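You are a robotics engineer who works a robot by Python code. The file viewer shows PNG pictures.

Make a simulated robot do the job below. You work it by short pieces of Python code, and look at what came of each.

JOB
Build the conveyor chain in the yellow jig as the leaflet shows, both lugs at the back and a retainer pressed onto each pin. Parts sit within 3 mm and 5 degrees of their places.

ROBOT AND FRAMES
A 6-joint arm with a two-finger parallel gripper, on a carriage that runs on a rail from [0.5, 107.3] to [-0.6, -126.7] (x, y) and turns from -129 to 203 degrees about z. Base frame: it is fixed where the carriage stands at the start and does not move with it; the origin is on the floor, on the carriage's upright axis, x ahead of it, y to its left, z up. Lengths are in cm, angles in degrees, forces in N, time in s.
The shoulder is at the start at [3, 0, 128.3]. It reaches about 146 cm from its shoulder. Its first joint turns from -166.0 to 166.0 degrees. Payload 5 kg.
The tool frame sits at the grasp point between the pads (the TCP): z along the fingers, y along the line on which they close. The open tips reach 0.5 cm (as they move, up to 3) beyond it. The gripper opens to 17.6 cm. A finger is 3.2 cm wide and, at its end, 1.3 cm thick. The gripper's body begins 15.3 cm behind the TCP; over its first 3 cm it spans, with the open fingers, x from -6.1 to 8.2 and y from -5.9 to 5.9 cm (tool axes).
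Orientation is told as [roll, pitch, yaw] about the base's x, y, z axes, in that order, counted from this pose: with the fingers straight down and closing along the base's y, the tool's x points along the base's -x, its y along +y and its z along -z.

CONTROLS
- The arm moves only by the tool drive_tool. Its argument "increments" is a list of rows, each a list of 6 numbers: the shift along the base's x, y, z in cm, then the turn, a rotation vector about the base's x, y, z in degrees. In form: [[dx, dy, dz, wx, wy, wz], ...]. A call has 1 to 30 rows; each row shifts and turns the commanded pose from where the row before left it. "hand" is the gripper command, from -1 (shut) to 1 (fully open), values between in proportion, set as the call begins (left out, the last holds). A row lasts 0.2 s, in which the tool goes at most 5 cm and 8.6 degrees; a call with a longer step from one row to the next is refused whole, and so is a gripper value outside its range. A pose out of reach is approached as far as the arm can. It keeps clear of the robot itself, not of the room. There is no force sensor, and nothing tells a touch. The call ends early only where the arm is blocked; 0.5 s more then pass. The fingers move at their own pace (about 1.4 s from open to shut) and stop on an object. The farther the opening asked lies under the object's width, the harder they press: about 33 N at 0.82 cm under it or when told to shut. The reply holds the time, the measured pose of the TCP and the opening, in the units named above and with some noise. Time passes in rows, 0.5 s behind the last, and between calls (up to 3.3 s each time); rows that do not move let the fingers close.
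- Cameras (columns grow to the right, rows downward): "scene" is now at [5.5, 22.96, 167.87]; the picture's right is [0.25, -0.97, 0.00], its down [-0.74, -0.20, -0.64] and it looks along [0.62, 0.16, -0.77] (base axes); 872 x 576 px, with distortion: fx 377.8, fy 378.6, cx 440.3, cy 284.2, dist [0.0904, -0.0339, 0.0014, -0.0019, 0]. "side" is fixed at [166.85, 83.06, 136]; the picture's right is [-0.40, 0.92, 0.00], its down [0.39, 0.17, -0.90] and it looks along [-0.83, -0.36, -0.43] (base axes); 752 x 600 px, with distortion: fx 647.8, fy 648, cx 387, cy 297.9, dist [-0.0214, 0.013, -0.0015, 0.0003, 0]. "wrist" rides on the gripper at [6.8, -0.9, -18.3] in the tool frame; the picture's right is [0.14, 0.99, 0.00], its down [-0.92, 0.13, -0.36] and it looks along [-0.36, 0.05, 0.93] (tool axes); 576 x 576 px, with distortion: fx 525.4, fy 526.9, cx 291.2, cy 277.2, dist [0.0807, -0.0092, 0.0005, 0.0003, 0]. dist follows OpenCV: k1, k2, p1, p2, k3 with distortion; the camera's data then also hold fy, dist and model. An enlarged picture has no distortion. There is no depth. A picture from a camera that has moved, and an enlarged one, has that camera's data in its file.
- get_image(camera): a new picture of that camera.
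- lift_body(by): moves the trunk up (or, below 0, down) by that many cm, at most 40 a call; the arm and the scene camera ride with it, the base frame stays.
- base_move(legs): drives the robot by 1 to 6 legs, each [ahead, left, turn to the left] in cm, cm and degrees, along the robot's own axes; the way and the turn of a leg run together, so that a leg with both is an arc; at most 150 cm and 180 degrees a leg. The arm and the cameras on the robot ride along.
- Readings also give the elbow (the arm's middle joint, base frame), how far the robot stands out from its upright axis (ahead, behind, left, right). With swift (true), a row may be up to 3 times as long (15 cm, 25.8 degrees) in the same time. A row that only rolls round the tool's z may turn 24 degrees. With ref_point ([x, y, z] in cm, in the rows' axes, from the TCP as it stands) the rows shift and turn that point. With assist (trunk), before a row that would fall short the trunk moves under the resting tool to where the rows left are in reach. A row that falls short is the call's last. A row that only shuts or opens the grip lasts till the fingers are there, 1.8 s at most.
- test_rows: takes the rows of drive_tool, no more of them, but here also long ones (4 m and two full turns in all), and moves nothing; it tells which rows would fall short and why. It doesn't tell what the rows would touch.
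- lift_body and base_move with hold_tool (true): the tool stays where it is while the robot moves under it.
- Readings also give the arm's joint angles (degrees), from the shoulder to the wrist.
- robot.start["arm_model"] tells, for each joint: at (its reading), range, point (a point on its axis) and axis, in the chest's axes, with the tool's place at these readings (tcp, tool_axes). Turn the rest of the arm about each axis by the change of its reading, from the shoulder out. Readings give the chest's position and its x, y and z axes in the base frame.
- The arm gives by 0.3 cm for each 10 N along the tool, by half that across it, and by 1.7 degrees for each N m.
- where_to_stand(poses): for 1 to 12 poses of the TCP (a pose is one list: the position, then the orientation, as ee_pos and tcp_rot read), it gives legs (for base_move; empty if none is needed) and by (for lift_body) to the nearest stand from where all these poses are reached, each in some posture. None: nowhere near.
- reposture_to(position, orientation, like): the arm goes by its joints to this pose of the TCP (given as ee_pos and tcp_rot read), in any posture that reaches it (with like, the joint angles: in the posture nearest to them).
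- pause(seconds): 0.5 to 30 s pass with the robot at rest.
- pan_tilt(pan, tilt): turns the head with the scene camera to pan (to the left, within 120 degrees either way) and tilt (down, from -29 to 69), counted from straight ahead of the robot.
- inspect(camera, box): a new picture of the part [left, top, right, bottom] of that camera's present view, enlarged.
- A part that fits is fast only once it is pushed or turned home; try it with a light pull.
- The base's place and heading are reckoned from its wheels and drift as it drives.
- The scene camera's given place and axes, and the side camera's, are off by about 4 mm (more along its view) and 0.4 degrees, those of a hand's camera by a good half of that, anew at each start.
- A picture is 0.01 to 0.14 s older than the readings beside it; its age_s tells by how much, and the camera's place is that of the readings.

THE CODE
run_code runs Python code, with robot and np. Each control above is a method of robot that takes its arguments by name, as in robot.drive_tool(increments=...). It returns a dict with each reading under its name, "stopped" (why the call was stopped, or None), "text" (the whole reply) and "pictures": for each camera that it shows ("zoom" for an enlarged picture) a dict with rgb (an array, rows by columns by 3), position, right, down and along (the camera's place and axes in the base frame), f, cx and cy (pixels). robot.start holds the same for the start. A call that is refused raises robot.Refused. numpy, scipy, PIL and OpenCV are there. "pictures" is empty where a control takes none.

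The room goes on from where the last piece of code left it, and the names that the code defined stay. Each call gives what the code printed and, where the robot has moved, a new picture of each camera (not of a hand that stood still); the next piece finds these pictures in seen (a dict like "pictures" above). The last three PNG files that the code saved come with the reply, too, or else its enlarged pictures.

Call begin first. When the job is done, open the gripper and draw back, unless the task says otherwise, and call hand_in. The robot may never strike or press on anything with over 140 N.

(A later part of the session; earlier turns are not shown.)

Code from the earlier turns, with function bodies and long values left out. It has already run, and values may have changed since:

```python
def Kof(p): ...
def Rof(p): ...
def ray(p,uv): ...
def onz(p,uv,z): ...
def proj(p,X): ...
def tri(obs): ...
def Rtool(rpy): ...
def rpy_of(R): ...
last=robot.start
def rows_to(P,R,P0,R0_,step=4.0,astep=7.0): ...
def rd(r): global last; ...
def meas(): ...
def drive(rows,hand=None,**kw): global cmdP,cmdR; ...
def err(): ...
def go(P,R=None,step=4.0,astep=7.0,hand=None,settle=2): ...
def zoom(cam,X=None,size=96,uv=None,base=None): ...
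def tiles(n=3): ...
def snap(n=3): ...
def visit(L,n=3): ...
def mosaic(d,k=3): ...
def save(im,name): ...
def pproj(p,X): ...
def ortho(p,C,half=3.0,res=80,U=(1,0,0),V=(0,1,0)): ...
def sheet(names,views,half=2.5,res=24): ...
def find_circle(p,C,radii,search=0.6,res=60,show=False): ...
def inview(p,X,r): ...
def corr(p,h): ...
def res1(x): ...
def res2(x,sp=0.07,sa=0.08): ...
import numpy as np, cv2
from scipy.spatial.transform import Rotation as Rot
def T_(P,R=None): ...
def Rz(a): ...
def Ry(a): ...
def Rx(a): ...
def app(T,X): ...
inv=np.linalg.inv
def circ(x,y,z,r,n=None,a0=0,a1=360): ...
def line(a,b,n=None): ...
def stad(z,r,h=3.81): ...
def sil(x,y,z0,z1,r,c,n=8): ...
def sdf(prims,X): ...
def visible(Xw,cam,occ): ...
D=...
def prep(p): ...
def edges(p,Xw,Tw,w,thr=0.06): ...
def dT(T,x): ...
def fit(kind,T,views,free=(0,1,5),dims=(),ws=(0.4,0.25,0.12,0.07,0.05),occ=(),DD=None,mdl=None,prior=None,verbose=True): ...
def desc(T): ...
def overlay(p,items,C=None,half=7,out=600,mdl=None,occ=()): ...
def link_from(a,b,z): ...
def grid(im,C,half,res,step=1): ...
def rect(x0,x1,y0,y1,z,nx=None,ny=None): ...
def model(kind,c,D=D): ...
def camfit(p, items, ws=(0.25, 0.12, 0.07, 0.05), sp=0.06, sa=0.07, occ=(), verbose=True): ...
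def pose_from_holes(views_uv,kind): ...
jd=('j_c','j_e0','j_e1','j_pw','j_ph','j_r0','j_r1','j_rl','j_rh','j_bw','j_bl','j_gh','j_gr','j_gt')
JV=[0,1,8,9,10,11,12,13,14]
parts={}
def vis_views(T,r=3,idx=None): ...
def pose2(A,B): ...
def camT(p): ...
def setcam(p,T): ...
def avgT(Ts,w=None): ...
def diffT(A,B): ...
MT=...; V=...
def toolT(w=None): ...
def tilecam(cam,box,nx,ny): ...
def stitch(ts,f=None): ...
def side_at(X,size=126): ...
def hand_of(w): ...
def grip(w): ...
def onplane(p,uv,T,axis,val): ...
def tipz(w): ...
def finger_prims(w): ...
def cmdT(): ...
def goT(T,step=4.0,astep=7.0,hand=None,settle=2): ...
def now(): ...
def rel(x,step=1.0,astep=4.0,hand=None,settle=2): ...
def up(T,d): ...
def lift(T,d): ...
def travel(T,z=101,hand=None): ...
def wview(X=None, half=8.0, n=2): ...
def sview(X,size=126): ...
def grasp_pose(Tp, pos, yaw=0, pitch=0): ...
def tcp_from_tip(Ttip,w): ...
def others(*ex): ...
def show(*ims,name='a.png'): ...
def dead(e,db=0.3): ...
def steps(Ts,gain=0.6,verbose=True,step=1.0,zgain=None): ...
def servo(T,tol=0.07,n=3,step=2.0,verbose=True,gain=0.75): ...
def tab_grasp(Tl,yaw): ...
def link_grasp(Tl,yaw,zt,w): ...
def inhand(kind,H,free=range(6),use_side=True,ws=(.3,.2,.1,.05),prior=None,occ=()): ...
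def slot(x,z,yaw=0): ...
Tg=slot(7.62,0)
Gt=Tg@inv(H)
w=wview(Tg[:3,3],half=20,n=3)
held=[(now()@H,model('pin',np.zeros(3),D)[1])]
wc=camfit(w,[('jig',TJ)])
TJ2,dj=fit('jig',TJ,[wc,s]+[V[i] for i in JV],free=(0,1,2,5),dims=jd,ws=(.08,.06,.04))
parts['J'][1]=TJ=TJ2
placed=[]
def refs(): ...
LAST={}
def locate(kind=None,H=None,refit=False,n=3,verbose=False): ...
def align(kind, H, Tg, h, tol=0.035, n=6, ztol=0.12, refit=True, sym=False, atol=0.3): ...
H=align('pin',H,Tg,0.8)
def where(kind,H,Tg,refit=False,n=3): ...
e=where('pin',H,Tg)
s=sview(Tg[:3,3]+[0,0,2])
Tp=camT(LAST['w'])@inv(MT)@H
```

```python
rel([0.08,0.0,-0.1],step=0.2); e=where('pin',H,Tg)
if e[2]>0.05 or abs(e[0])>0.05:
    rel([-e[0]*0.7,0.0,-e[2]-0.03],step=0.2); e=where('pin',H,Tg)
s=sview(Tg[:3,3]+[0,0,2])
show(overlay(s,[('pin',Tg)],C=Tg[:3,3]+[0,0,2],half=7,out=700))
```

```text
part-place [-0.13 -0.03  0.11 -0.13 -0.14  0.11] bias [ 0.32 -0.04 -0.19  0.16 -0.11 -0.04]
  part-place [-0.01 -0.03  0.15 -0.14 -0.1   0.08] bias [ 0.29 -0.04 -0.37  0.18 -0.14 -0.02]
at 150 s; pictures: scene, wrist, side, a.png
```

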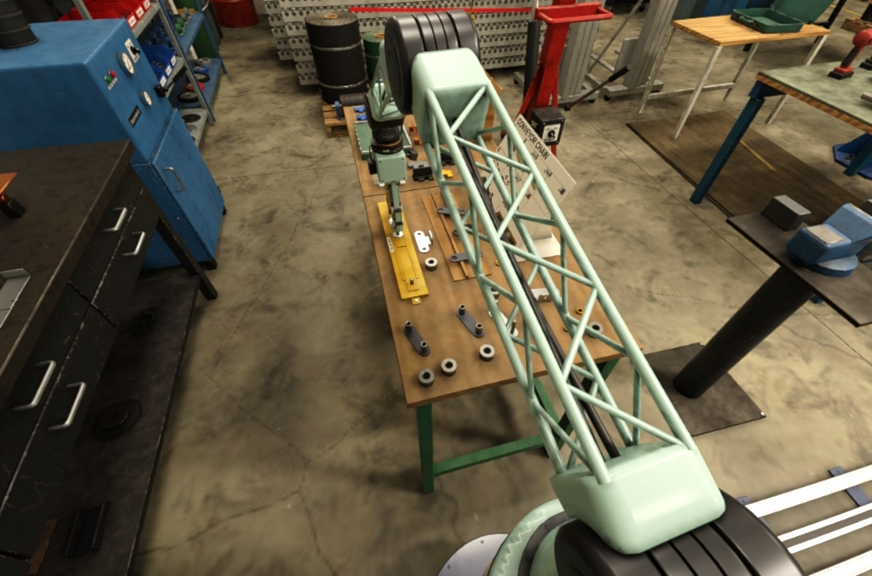

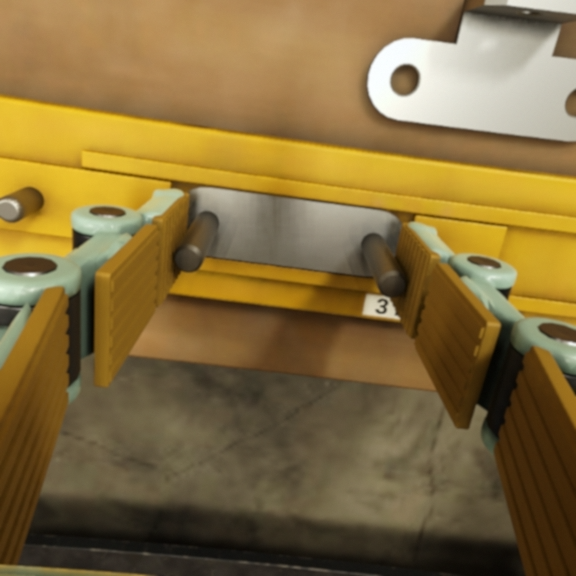

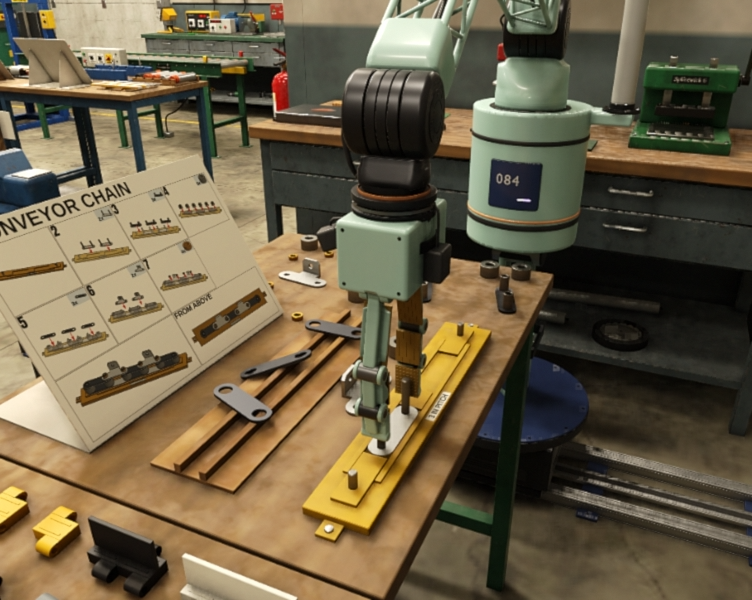

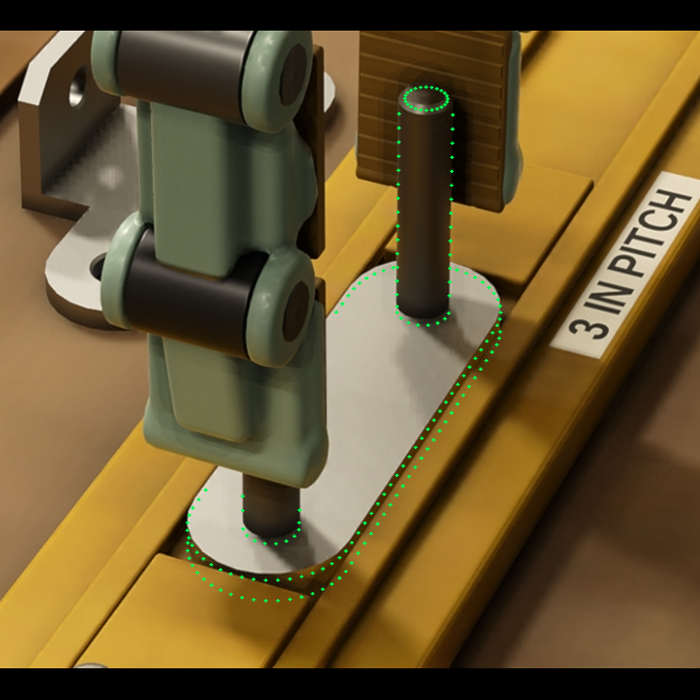

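```python
def check(key,kind,Tg,free=range(6),half=7):
    Tt,_=locate(); w=LAST['w']; s=sview(Tg[:3,3]+[0,0,1.5])
    oc=[(parts[k][1],model(parts[k][0],np.zeros(3),D)[1]) for k in ['J']+placed if k!=key]
    T=fit(kind,Tg,[w,s],free=free,ws=(.2,.1,.05,.04),occ=oc)
    print(key,'in jig frame',desc(inv(parts['J'][1])@T),'vs place',diffT(T,Tg))
    parts[key]=[kind,T]
    if key not in placed: placed.append(key)
    return [overlay(p,[(kind,T)],C=Tg[:3,3]+[0,0,1.5],half=half,out=600,occ=oc) for p in(w,s)]
rel([-0.06,0,0.25],step=0.2); grip(9.2); grip(10.2); rel([0,0,6],step=1.2)
ims=check('P1','pin',slot(7.62,0.1)); show(*ims)
```

```text
pin [105.93 57.26 86.09 | -0.0 0.1 -0.2] n [237, 211] med 0.006 {}
P1 in jig frame [7.68 -0.04 0.12 | -0.0 0.1 0.0] vs place [ 0.06 -0.04  0.02 -0.05  0.08  0.05]
at 154 s; pictures: scene, wrist, side, a.png
```

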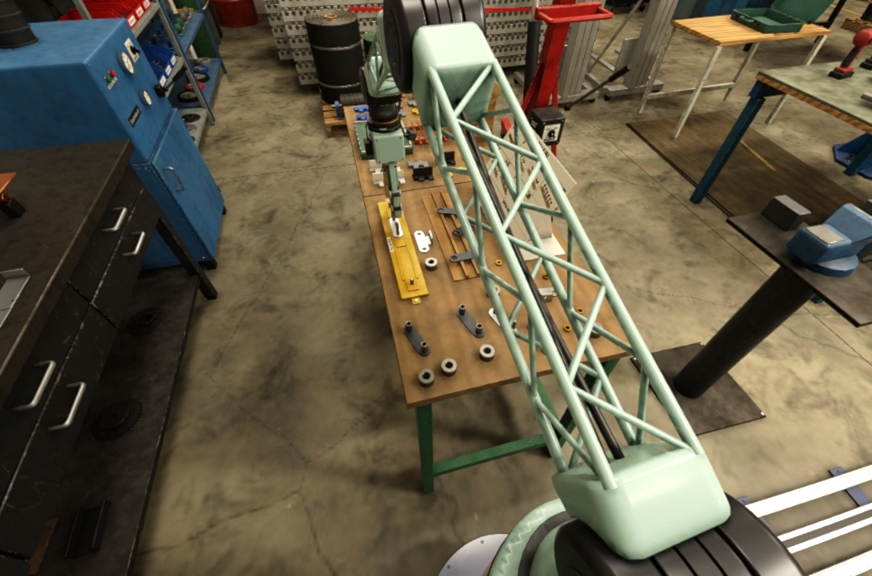

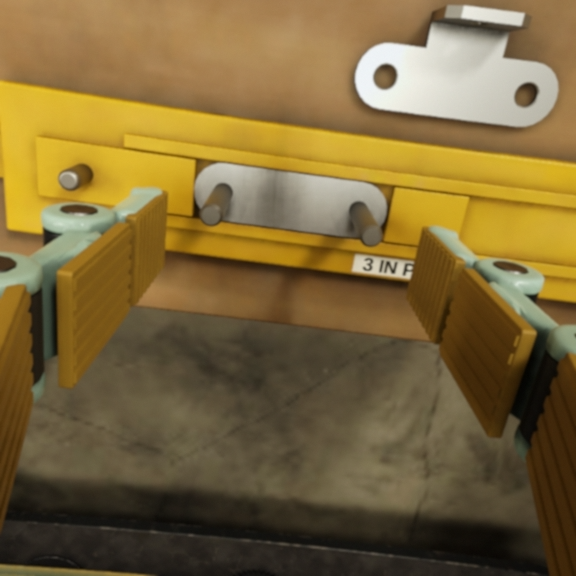

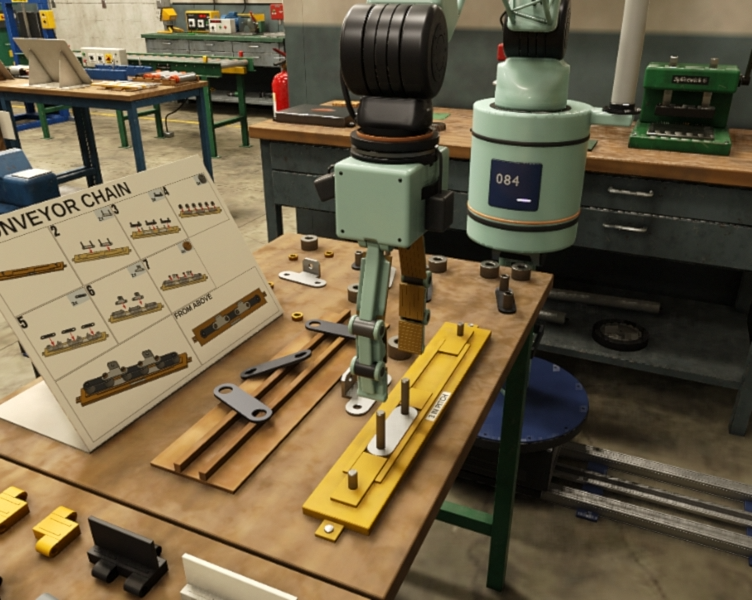

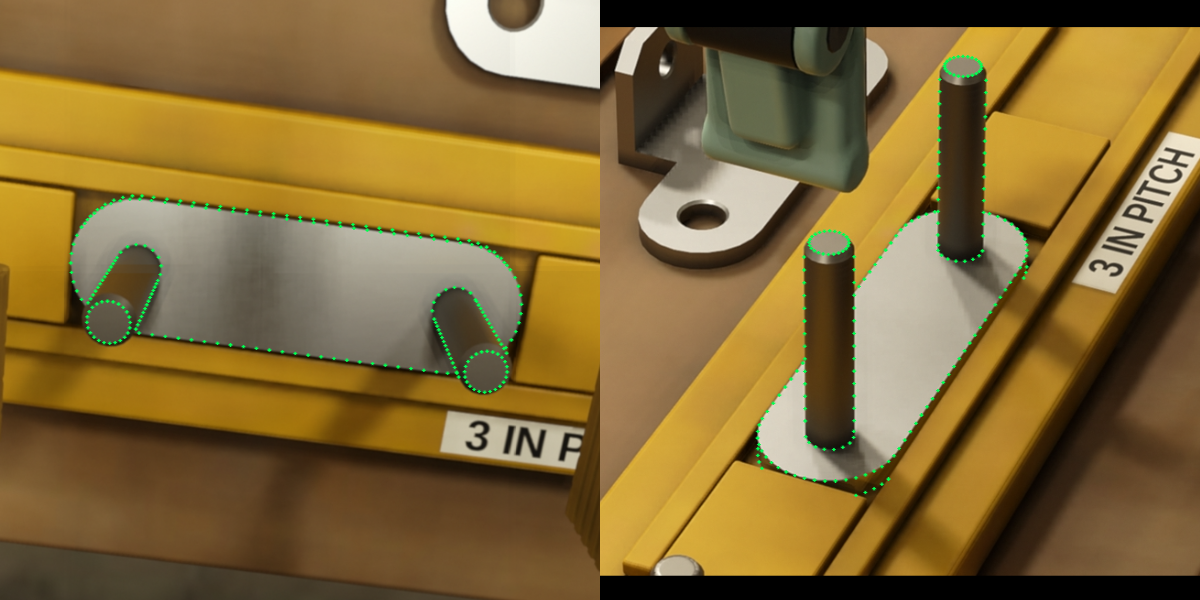

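```python
def clearance(Tt,w,ex=()):
    # least distance from sampled finger points to the other known parts
    pts=[]
    for _,lo,hi in finger_prims(w):
        g=np.stack(np.meshgrid(*[np.linspace(lo[i],hi[i],7) for i in range(3)]),-1).reshape(-1,3); pts.append(g)
    X=app(Tt,np.vstack(pts)); out=[]
    for k,(kd,T) in parts.items():
        if k in ex: continue
        out.append((round(float(sdf(model(kd,np.zeros(3),D)[1],app(inv(T),X)).min()),2),k))
    return sorted(out)[:3]
def pick(key,gfun,wopen,wnear,wgrip,free=(0,1,5),hover=5,liftz=7):
    kind,T=parts[key]; G=gfun(T); print('tool',rpy_of(G[:3,:3]),'clear',clearance(G,wopen,[key]))
    travel(up(G,hover),hand=hand_of(wopen)); servo(up(G,hover),n=1)
    w=wview(T[:3,3]+[0,0,1],half={'roller':4,'ret':3}.get(kind,8))
    T=fit(kind,T,[w],free=free,ws=(.25,.12,.05)); G=gfun(T)
    assert np.linalg.norm(T[:3,3]-parts[key][1][:3,3])<0.35
    assert steps([up(G,d) for d in(2.5,1.0,0.4,0)],verbose=False); servo(G,n=2)
    if wnear: grip(wnear)
    grip(wgrip); r=rd(robot.pause(seconds=0.5)); print('width',r['grip_width'],diffT(now(),G))
    H=inv(now())@T
    rel([0,0,1.5],step=0.5,settle=0); rel([0,0,liftz-1.5],step=1.5)
    return H
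H=pick('P2',lambda T:link_grasp(T,90,2.6,8.7),10.2,8.9,7.7)
H,ims=inhand('pin',H)
Tg=slot(-7.62,0.11); Gt=Tg@inv(H)
travel(lift(Gt,4),z=101); servo(lift(Gt,4),n=1); steps([lift(Gt,d) for d in(2,1.0)])
H=align('pin',H,Tg,0.7,tol=0.05,n=4)
s=sview(Tg[:3,3]+[0,0,2]); Tp=camT(LAST['w'])@inv(MT)@H
show(ims[0],overlay(LAST['w'],[('pin',Tp),('jig',TJ,(255,0,0))],C=Tg[:3,3],half=8,out=600),overlay(s,[('pin',Tp)],C=Tg[:3,3]+[0,0,2],half=7,out=600))
```

```text
tool [  0.     0.   106.28] clear [(1.95, 'R4'), (2.42, 'B3'), (4.49, 'B2')]
servo 1 err [-0.03 -0.01 -0.01  0.15  0.35 -0.16] bias [ 0.19 -0.01 -0.   -0.15 -0.51  0.17]
pin [60.17 36.26 84.91 | 0.0 0.0 16.2] n [240] med 0.009 {}
servo 2 err [ 0.02 -0.05 -0.06 -0.08 -0.26 -0.11] bias [0.17 0.03 0.04 0.08 0.12 0.15]
width 8.7 [ 0.02 -0.05 -0.05 -0.08 -0.26 -0.11]
pin [60.01 36.29 91.92 | 0.2 0.4 16.2] n [216, 129] med 0.004 {}
in hand [-0.07 0.03 5.38 | -179.9 -0.2 -90.1] -> [-0.03 0.04 5.35 | -179.9 -0.2 -90.1] 8.7
servo 1 err [-0.05  0.04 -0.09 -0.17  0.27 -0.19] bias [ 0.21  0.01  0.15  0.17 -0.36  0.23]
  step 93.43 err [ 0.05 -0.    0.14 -0.19 -0.21 -0.18] bias [0.15 0.02 0.01 0.19 0.05 0.21]
  step 92.43 err [-0.02  0.05 -0.07 -0.25 -0.11 -0.21] bias [ 0.19 -0.04  0.13  0.25 -0.04  0.25]
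  align 0 err [-0.    0.03  0.17 -0.27 -0.12 -0.17] vis-read [ 0.   -0.01 -0.06]
  align 1 err [-0.01  0.03  0.09 -0.18 -0.14 -0.17] vis-read [ 0.04  0.08 -0.02]
at 177 s; pictures: scene, wrist, side, a.png
```

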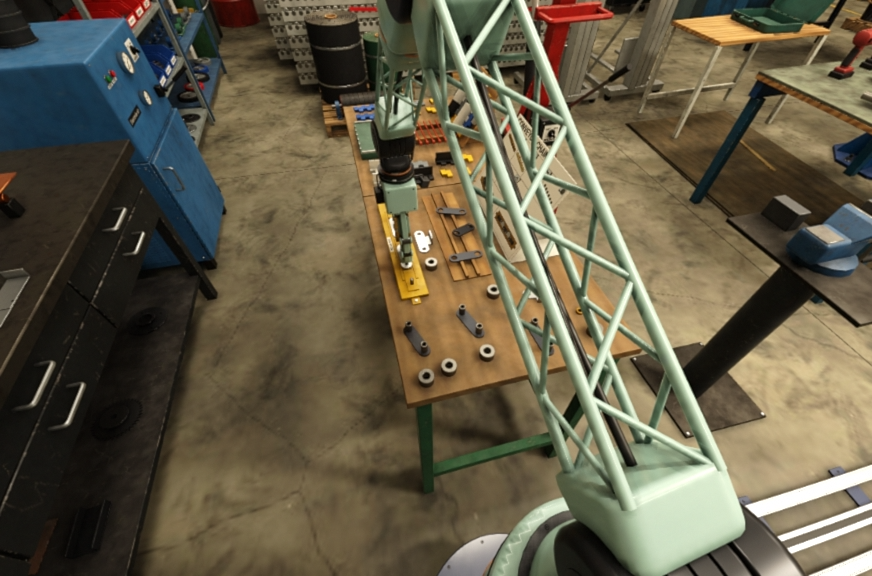

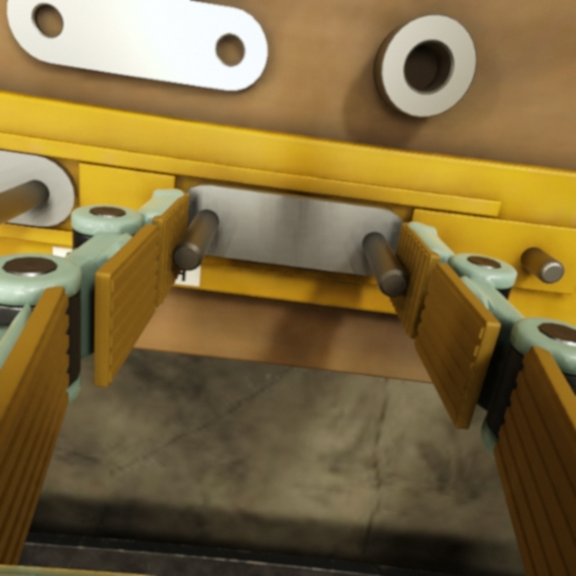

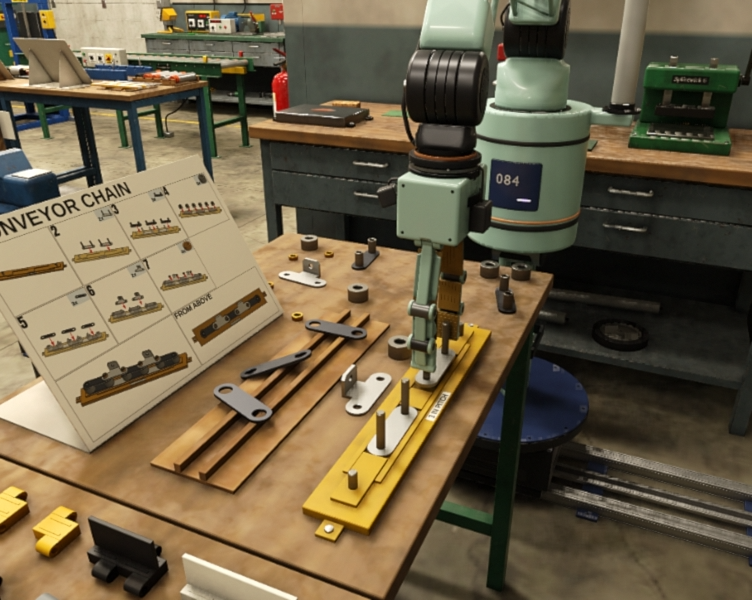

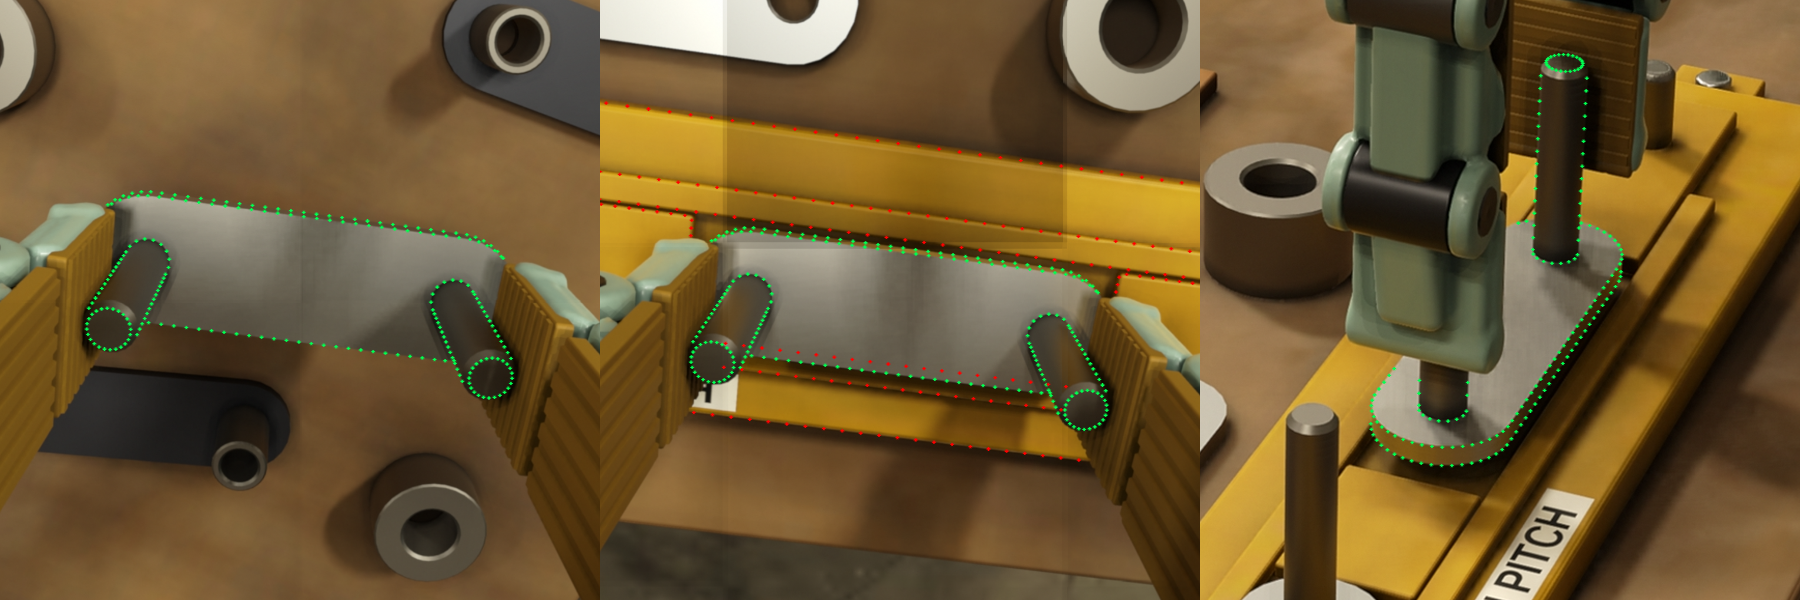

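```python
def insert(kind,H,Tg,hs,lat=0.5,stall=0.4,n=3):
    Tt,_=locate(kind,H,n=n); e=diffT(Tt@H,Tg); b0=diffT(cmdT(),Tt)[2]
    for h in hs:
        c=-lat*e[:2]*(np.abs(e[:2])>0.04)
        r=rel([c[0],c[1],h-e[2]],step=0.25)
        Tt,_=locate(kind,H,n=n); e=diffT(Tt@H,Tg); b=diffT(cmdT(),Tt)
        print('  insert',h,'part-place',e,'push %.2f'%(b0-b[2]))
        if b0-b[2]>stall and e[2]>0.15: print('  STALL'); return False,e
    return e[2]<0.15,e
ok,e=insert('pin',H,Tg,[0.25,-0.05])
if ok:
    grip(9.2); grip(10.2); rel([0,0,6],step=1.2)
    ims=check('P2','pin',Tg); show(*ims)
```

```text
insert 0.25 part-place [-0.   -0.01  0.24 -0.18 -0.2  -0.01] push -0.01
  insert -0.05 part-place [-0.01  0.03  0.02 -0.2  -0.1  -0.17] push 0.06
pin [90.62 57.41 86.10 | -0.0 -0.0 -0.4] n [233, 208] med 0.006 {}
P2 in jig frame [-7.63 0.04 0.13 | -0.0 -0.0 -0.2] vs place [-0.01  0.04  0.02 -0.05 -0.   -0.16]
at 183 s; pictures: scene, wrist, side, a.png
```

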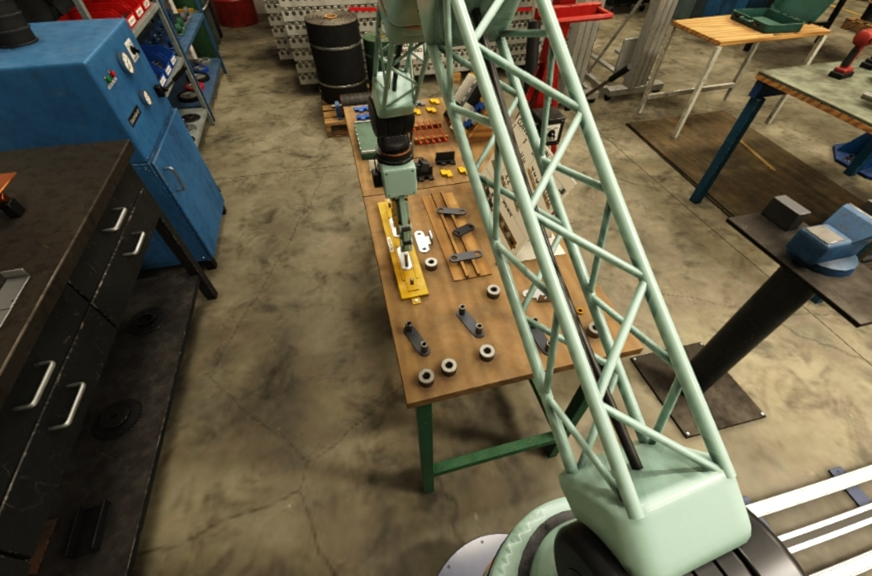

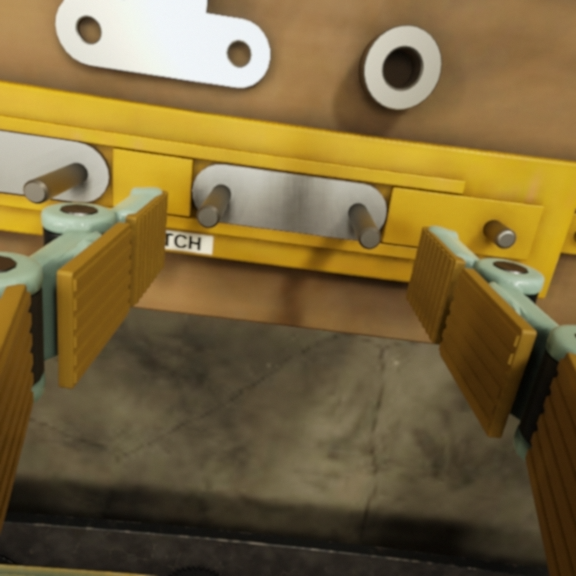

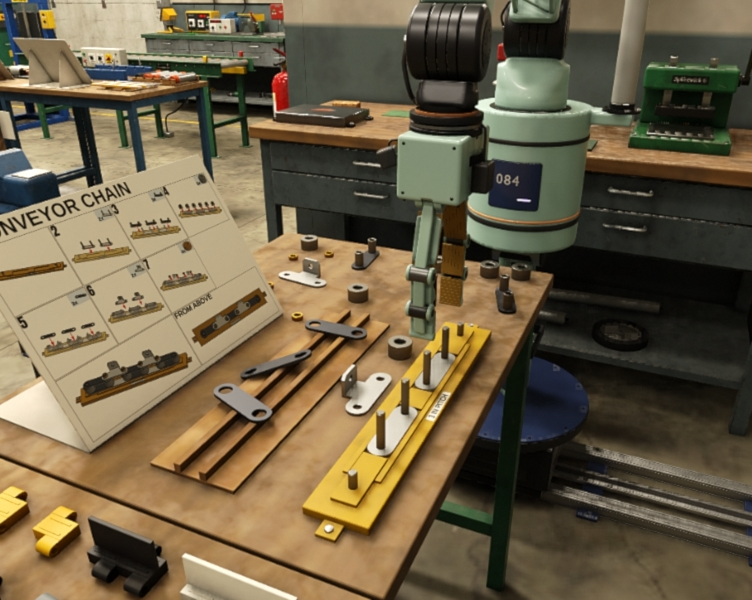

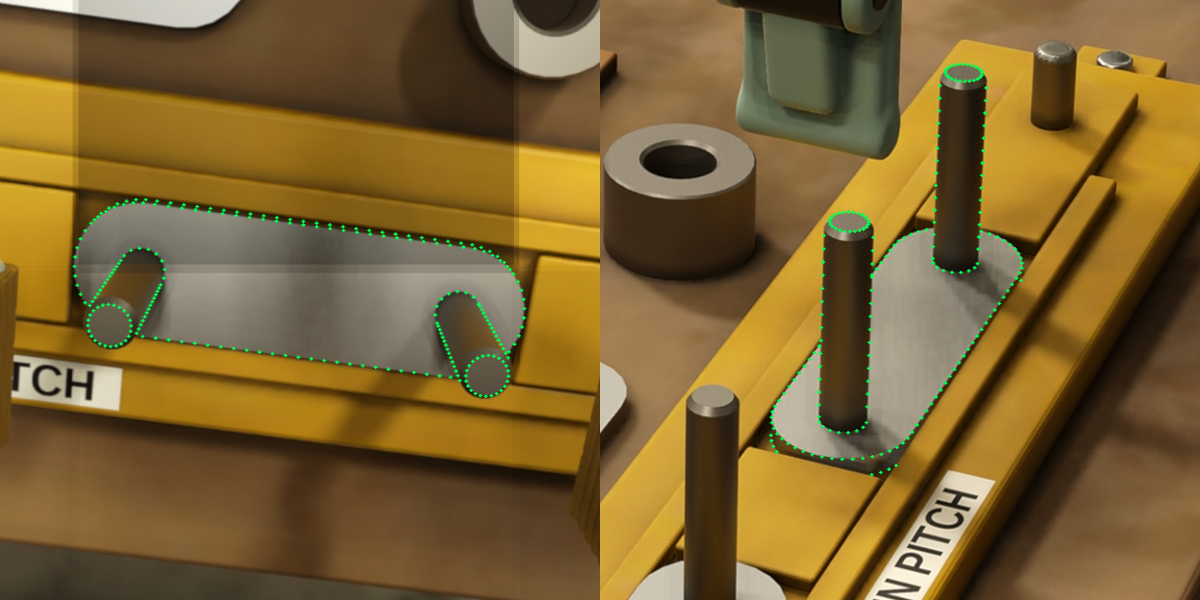

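```python
def posts():
    J=parts['J'][1]
    return [app(J,[-19.05,0,0]),app(parts['P2'][1],[-3.81,0,0]),app(parts['P2'][1],[3.81,0,0]),app(parts['P1'][1],[-3.81,0,0]),app(parts['P1'][1],[3.81,0,0]),app(J,[19.05,0,0])]
JZ=parts['J'][1][2,3]
H=pick('B2',lambda T:link_grasp(T,90,1.0,9.37),10.8,9.6,8.4,liftz=8)
H,ims=inhand('bush',H)
P=posts(); Tg=link_from(P[2],P[3],JZ+0.61); Gt=Tg@inv(H)
travel(lift(Gt,8),z=101); servo(lift(Gt,8),n=1); steps([lift(Gt,d) for d in(6.5,5.7)])
H=align('bush',H,Tg,5.4,tol=0.05,n=4)
def pics(kind,H,dz=2,half=7):
    Tp=camT(LAST['w'])@inv(MT)@H; C=Tp[:3,3]+[0,0,dz]; s=sview(C)
    return [overlay(LAST['w'],[(kind,Tp)],C=C,half=half,out=600),overlay(s,[(kind,Tp)],C=C,half=half,out=600)]
show(ims[0],*pics('bush',H,dz=0))
```

```text
tool [  0.     0.   108.45] clear [(1.82, 'R3'), (4.82, 'J'), (7.89, 'R4')]
servo 1 err [-0.03 -0.04 -0.07  0.08  0.22 -0.38] bias [ 0.18 -0.05  0.06 -0.08 -0.22  0.53]
bush [62.44 44.98 84.91 | 0.0 0.0 18.4] n [254] med 0.007 {}
servo 2 err [0.09 0.01 0.1  0.08 0.15 0.2 ] bias [ 0.22 -0.02 -0.   -0.08 -0.25  0.04]
width 9.35 [ 0.09 -0.    0.1   0.08  0.11  0.27]
bush [62.49 44.91 92.90 | 1.4 -1.1 18.2] n [218, 87] med 0.010 {}
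in hand [-0.02 0.08 3.87 | 179.9 0.1 -89.7] -> [-0.09 0.00 3.96 | -178.6 1.1 -89.7] 9.35
servo 1 err [-0.05 -0.12  0.03  0.07  0.18 -0.17] bias [ 0.13  0.1  -0.   -0.07 -0.18  0.19]
  step 97.04 err [-0.08  0.22 -0.07  0.11  0.06 -0.06] bias [ 0.21 -0.12  0.06 -0.11 -0.06  0.08]
  step 96.24 err [-0.06  0.01 -0.04  0.02  0.14 -0.15] bias [ 0.25 -0.04  0.08 -0.02 -0.14  0.17]
  align 0 err [-0.1   0.09  0.25  0.09  0.12 -0.15] vis-read [-0.02  0.07 -0.  ]
  align 1 err [-0.02 -0.02  0.04  0.1   0.08 -0.14] vis-read [-0.02  0.1  -0.01]
at 206 s; pictures: scene, wrist, side, a.png
```

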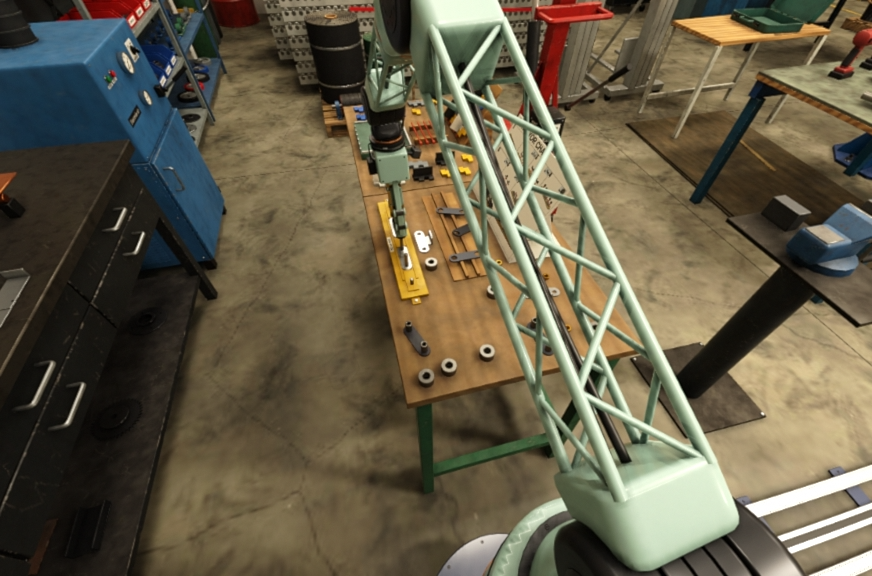

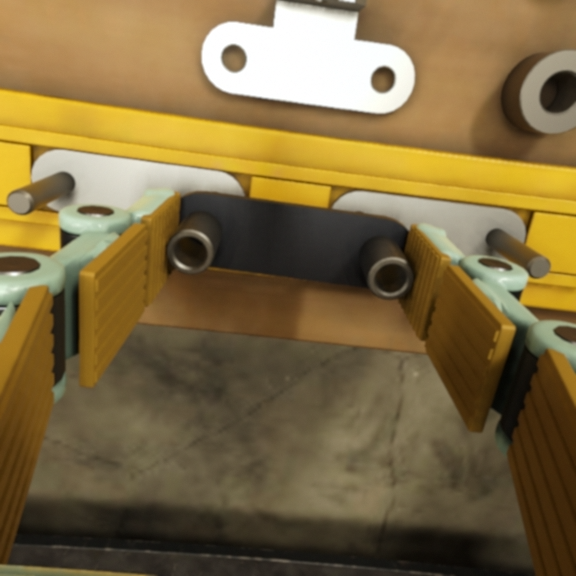

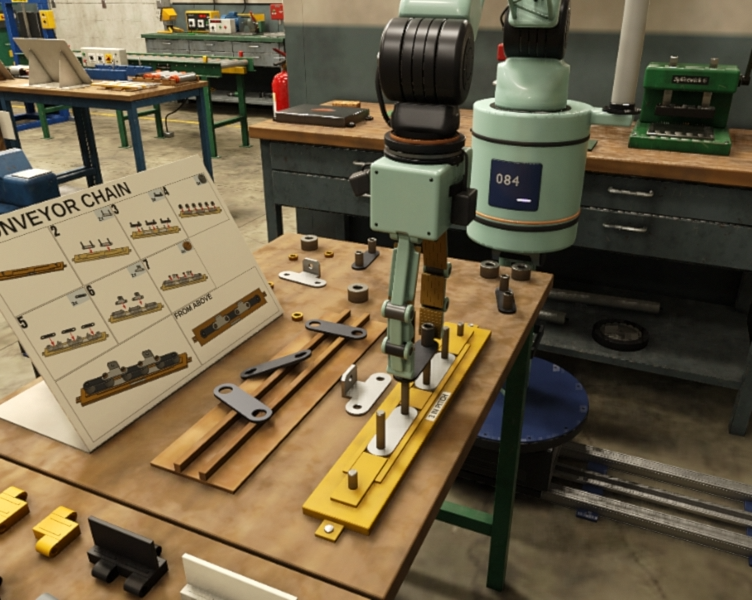

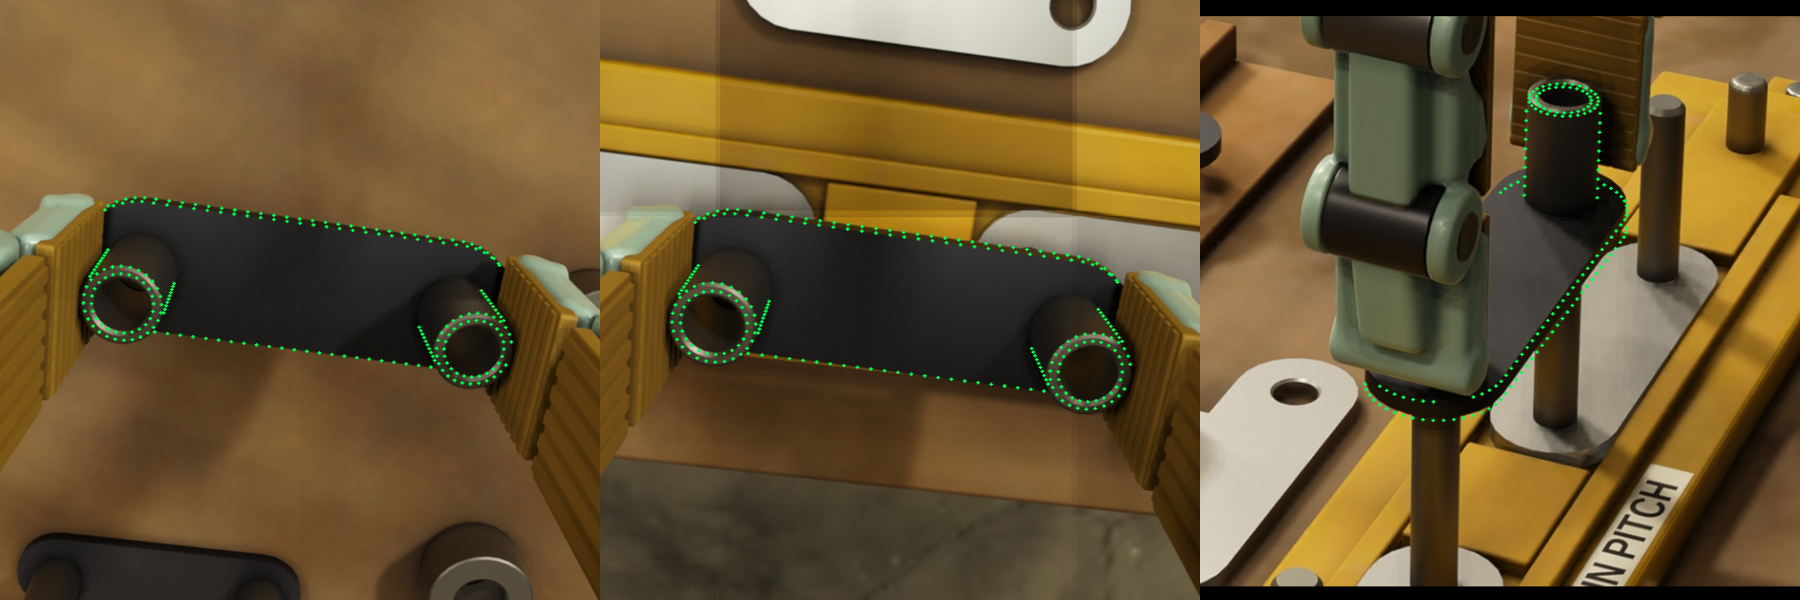

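```python
H0=T_([-0.04,0.04,3.87],Rot.from_euler('xyz',[179.9,0.1,-89.7],degrees=True).as_matrix())
w=LAST['w']; Tt=camT(w)@inv(MT); s=sview((Tt@H)[:3,3]+[0,0,1.5]); s['occ']=w['occ']
Ta=fit('bush',Tt@H0,[w,s],free=(0,1,2,5),ws=(.1,.06,.04)); print(desc(inv(Tt)@Ta))
Tb=fit('bush',Ta,[w,s],free=range(6),ws=(.06,.04)); print(desc(inv(Tt)@Tb))
def gam(p,g=0.55):
    q=dict(p); q['rgb']=(255*(p['rgb']/255.)**g).astype(np.uint8); return q
C=Ta[:3,3]+[0,0,1]
save(np.vstack([np.hstack([overlay(gam(w),[('bush',T)],C=C,half=6,out=800),overlay(gam(s),[('bush',T)],C=C,half=5,out=800)]) for T in(Ta,Tb)]),'a.png')
```

```text
bush [98.23 57.26 92.17 | -1.4 1.1 -0.8] n [233, 156] med 0.007 {}
[-0.05 0.04 3.81 | 179.9 0.1 -89.7]
bush [98.23 57.26 92.17 | -1.4 1.1 -0.8] n [233, 156] med 0.007 {}
[-0.05 0.04 3.81 | 179.9 0.1 -89.7]
at 206 s; pictures: a.png
```

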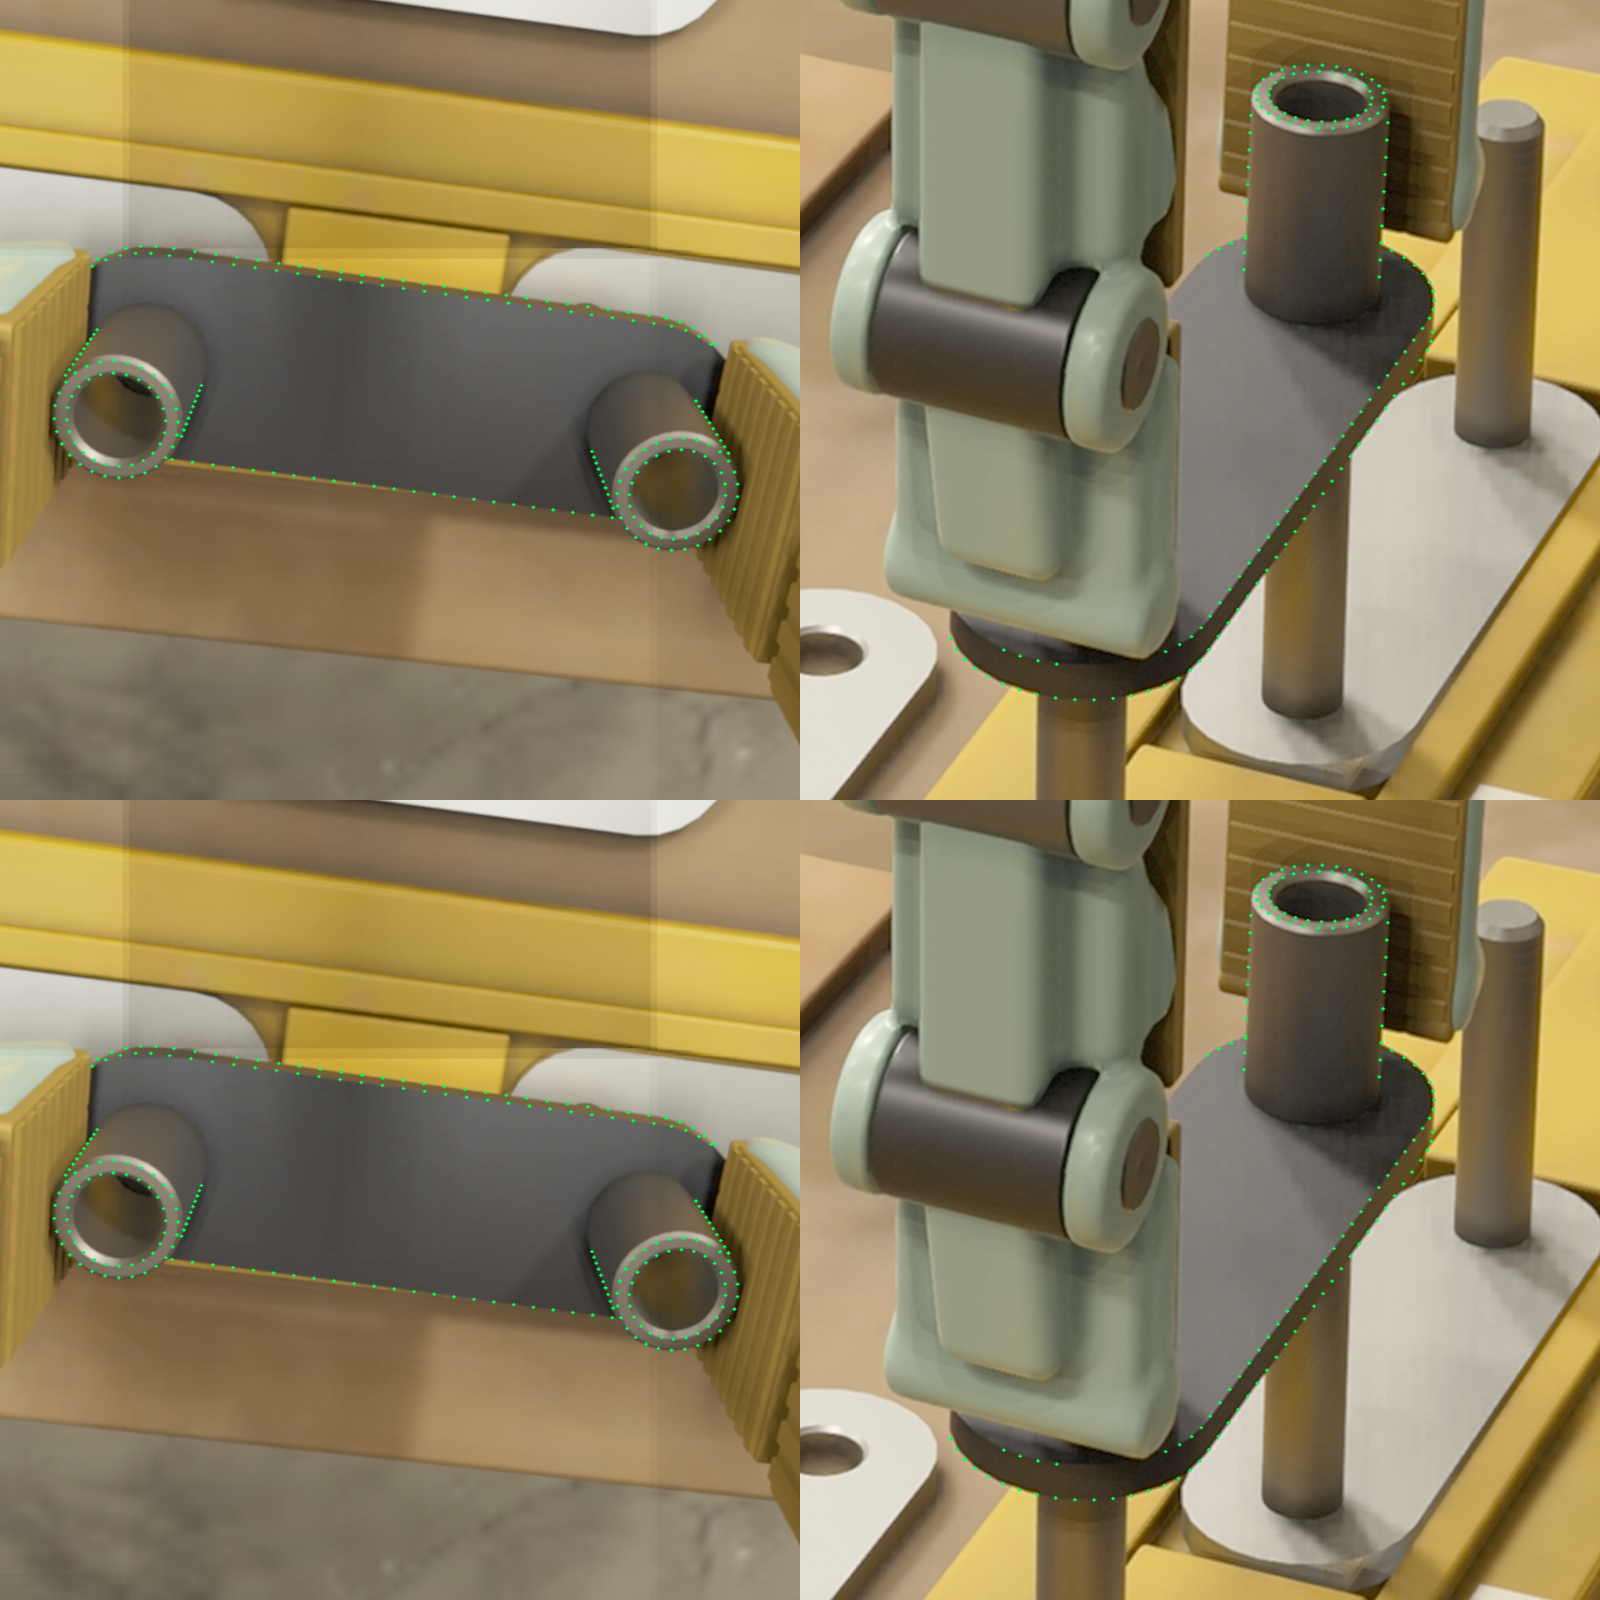

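```python
H=inv(Tt)@Tb
Gt=Tg@inv(H); goT(dT(cmdT(),diffT(lift(Gt,5.6),Tt)),step=0.5,astep=1)
H=align('bush',H,Tg,5.35,tol=0.05,n=4,refit=False)
ok,e=insert('bush',H,Tg,[4.8,4.2,3.0,1.5,0.4,-0.05])
if ok:
    grip(9.9); grip(10.8); rel([0,0,7],step=1.2)
    ims=check('B2','bush',Tg); show(*ims)
else: show(*pics('bush',H,dz=0))
```

```text
align 0 err [ 0.04  0.02  0.26  0.17  0.03 -0.04] vis-read [ 0.05  0.06 -0.06]
  align 1 err [ 0.02  0.02  0.05  0.16  0.03 -0.05] vis-read [0.04 0.01 0.03]
  insert 4.8 part-place [ 0.03 -0.07  4.74  0.22  0.11  0.14] push -0.06
  insert 4.2 part-place [ 0.03 -0.05  4.31  0.2   0.08 -0.05] push 0.05
  insert 3.0 part-place [-0.01 -0.03  3.01  0.15  0.09 -0.05] push 0.05
  insert 1.5 part-place [ 0.04 -0.03  1.42  0.11  0.06 -0.04] push -0.03
  insert 0.4 part-place [ 0.06 -0.01  0.36  0.11  0.07 -0.04] push -0.07
  insert -0.05 part-place [-0.02  0.01  0.07  0.15  0.07 -0.03] push 0.05
bush [98.26 57.34 86.59 | 0.0 0.0 -0.8] n [226, 234] med 0.008 {}
B2 in jig frame [0.01 0.00 0.62 | 0.0 0.0 -0.5] vs place [-0.01  0.01  0.01  0.03  0.    0.02]
at 219 s; pictures: scene, wrist, side, a.png
```

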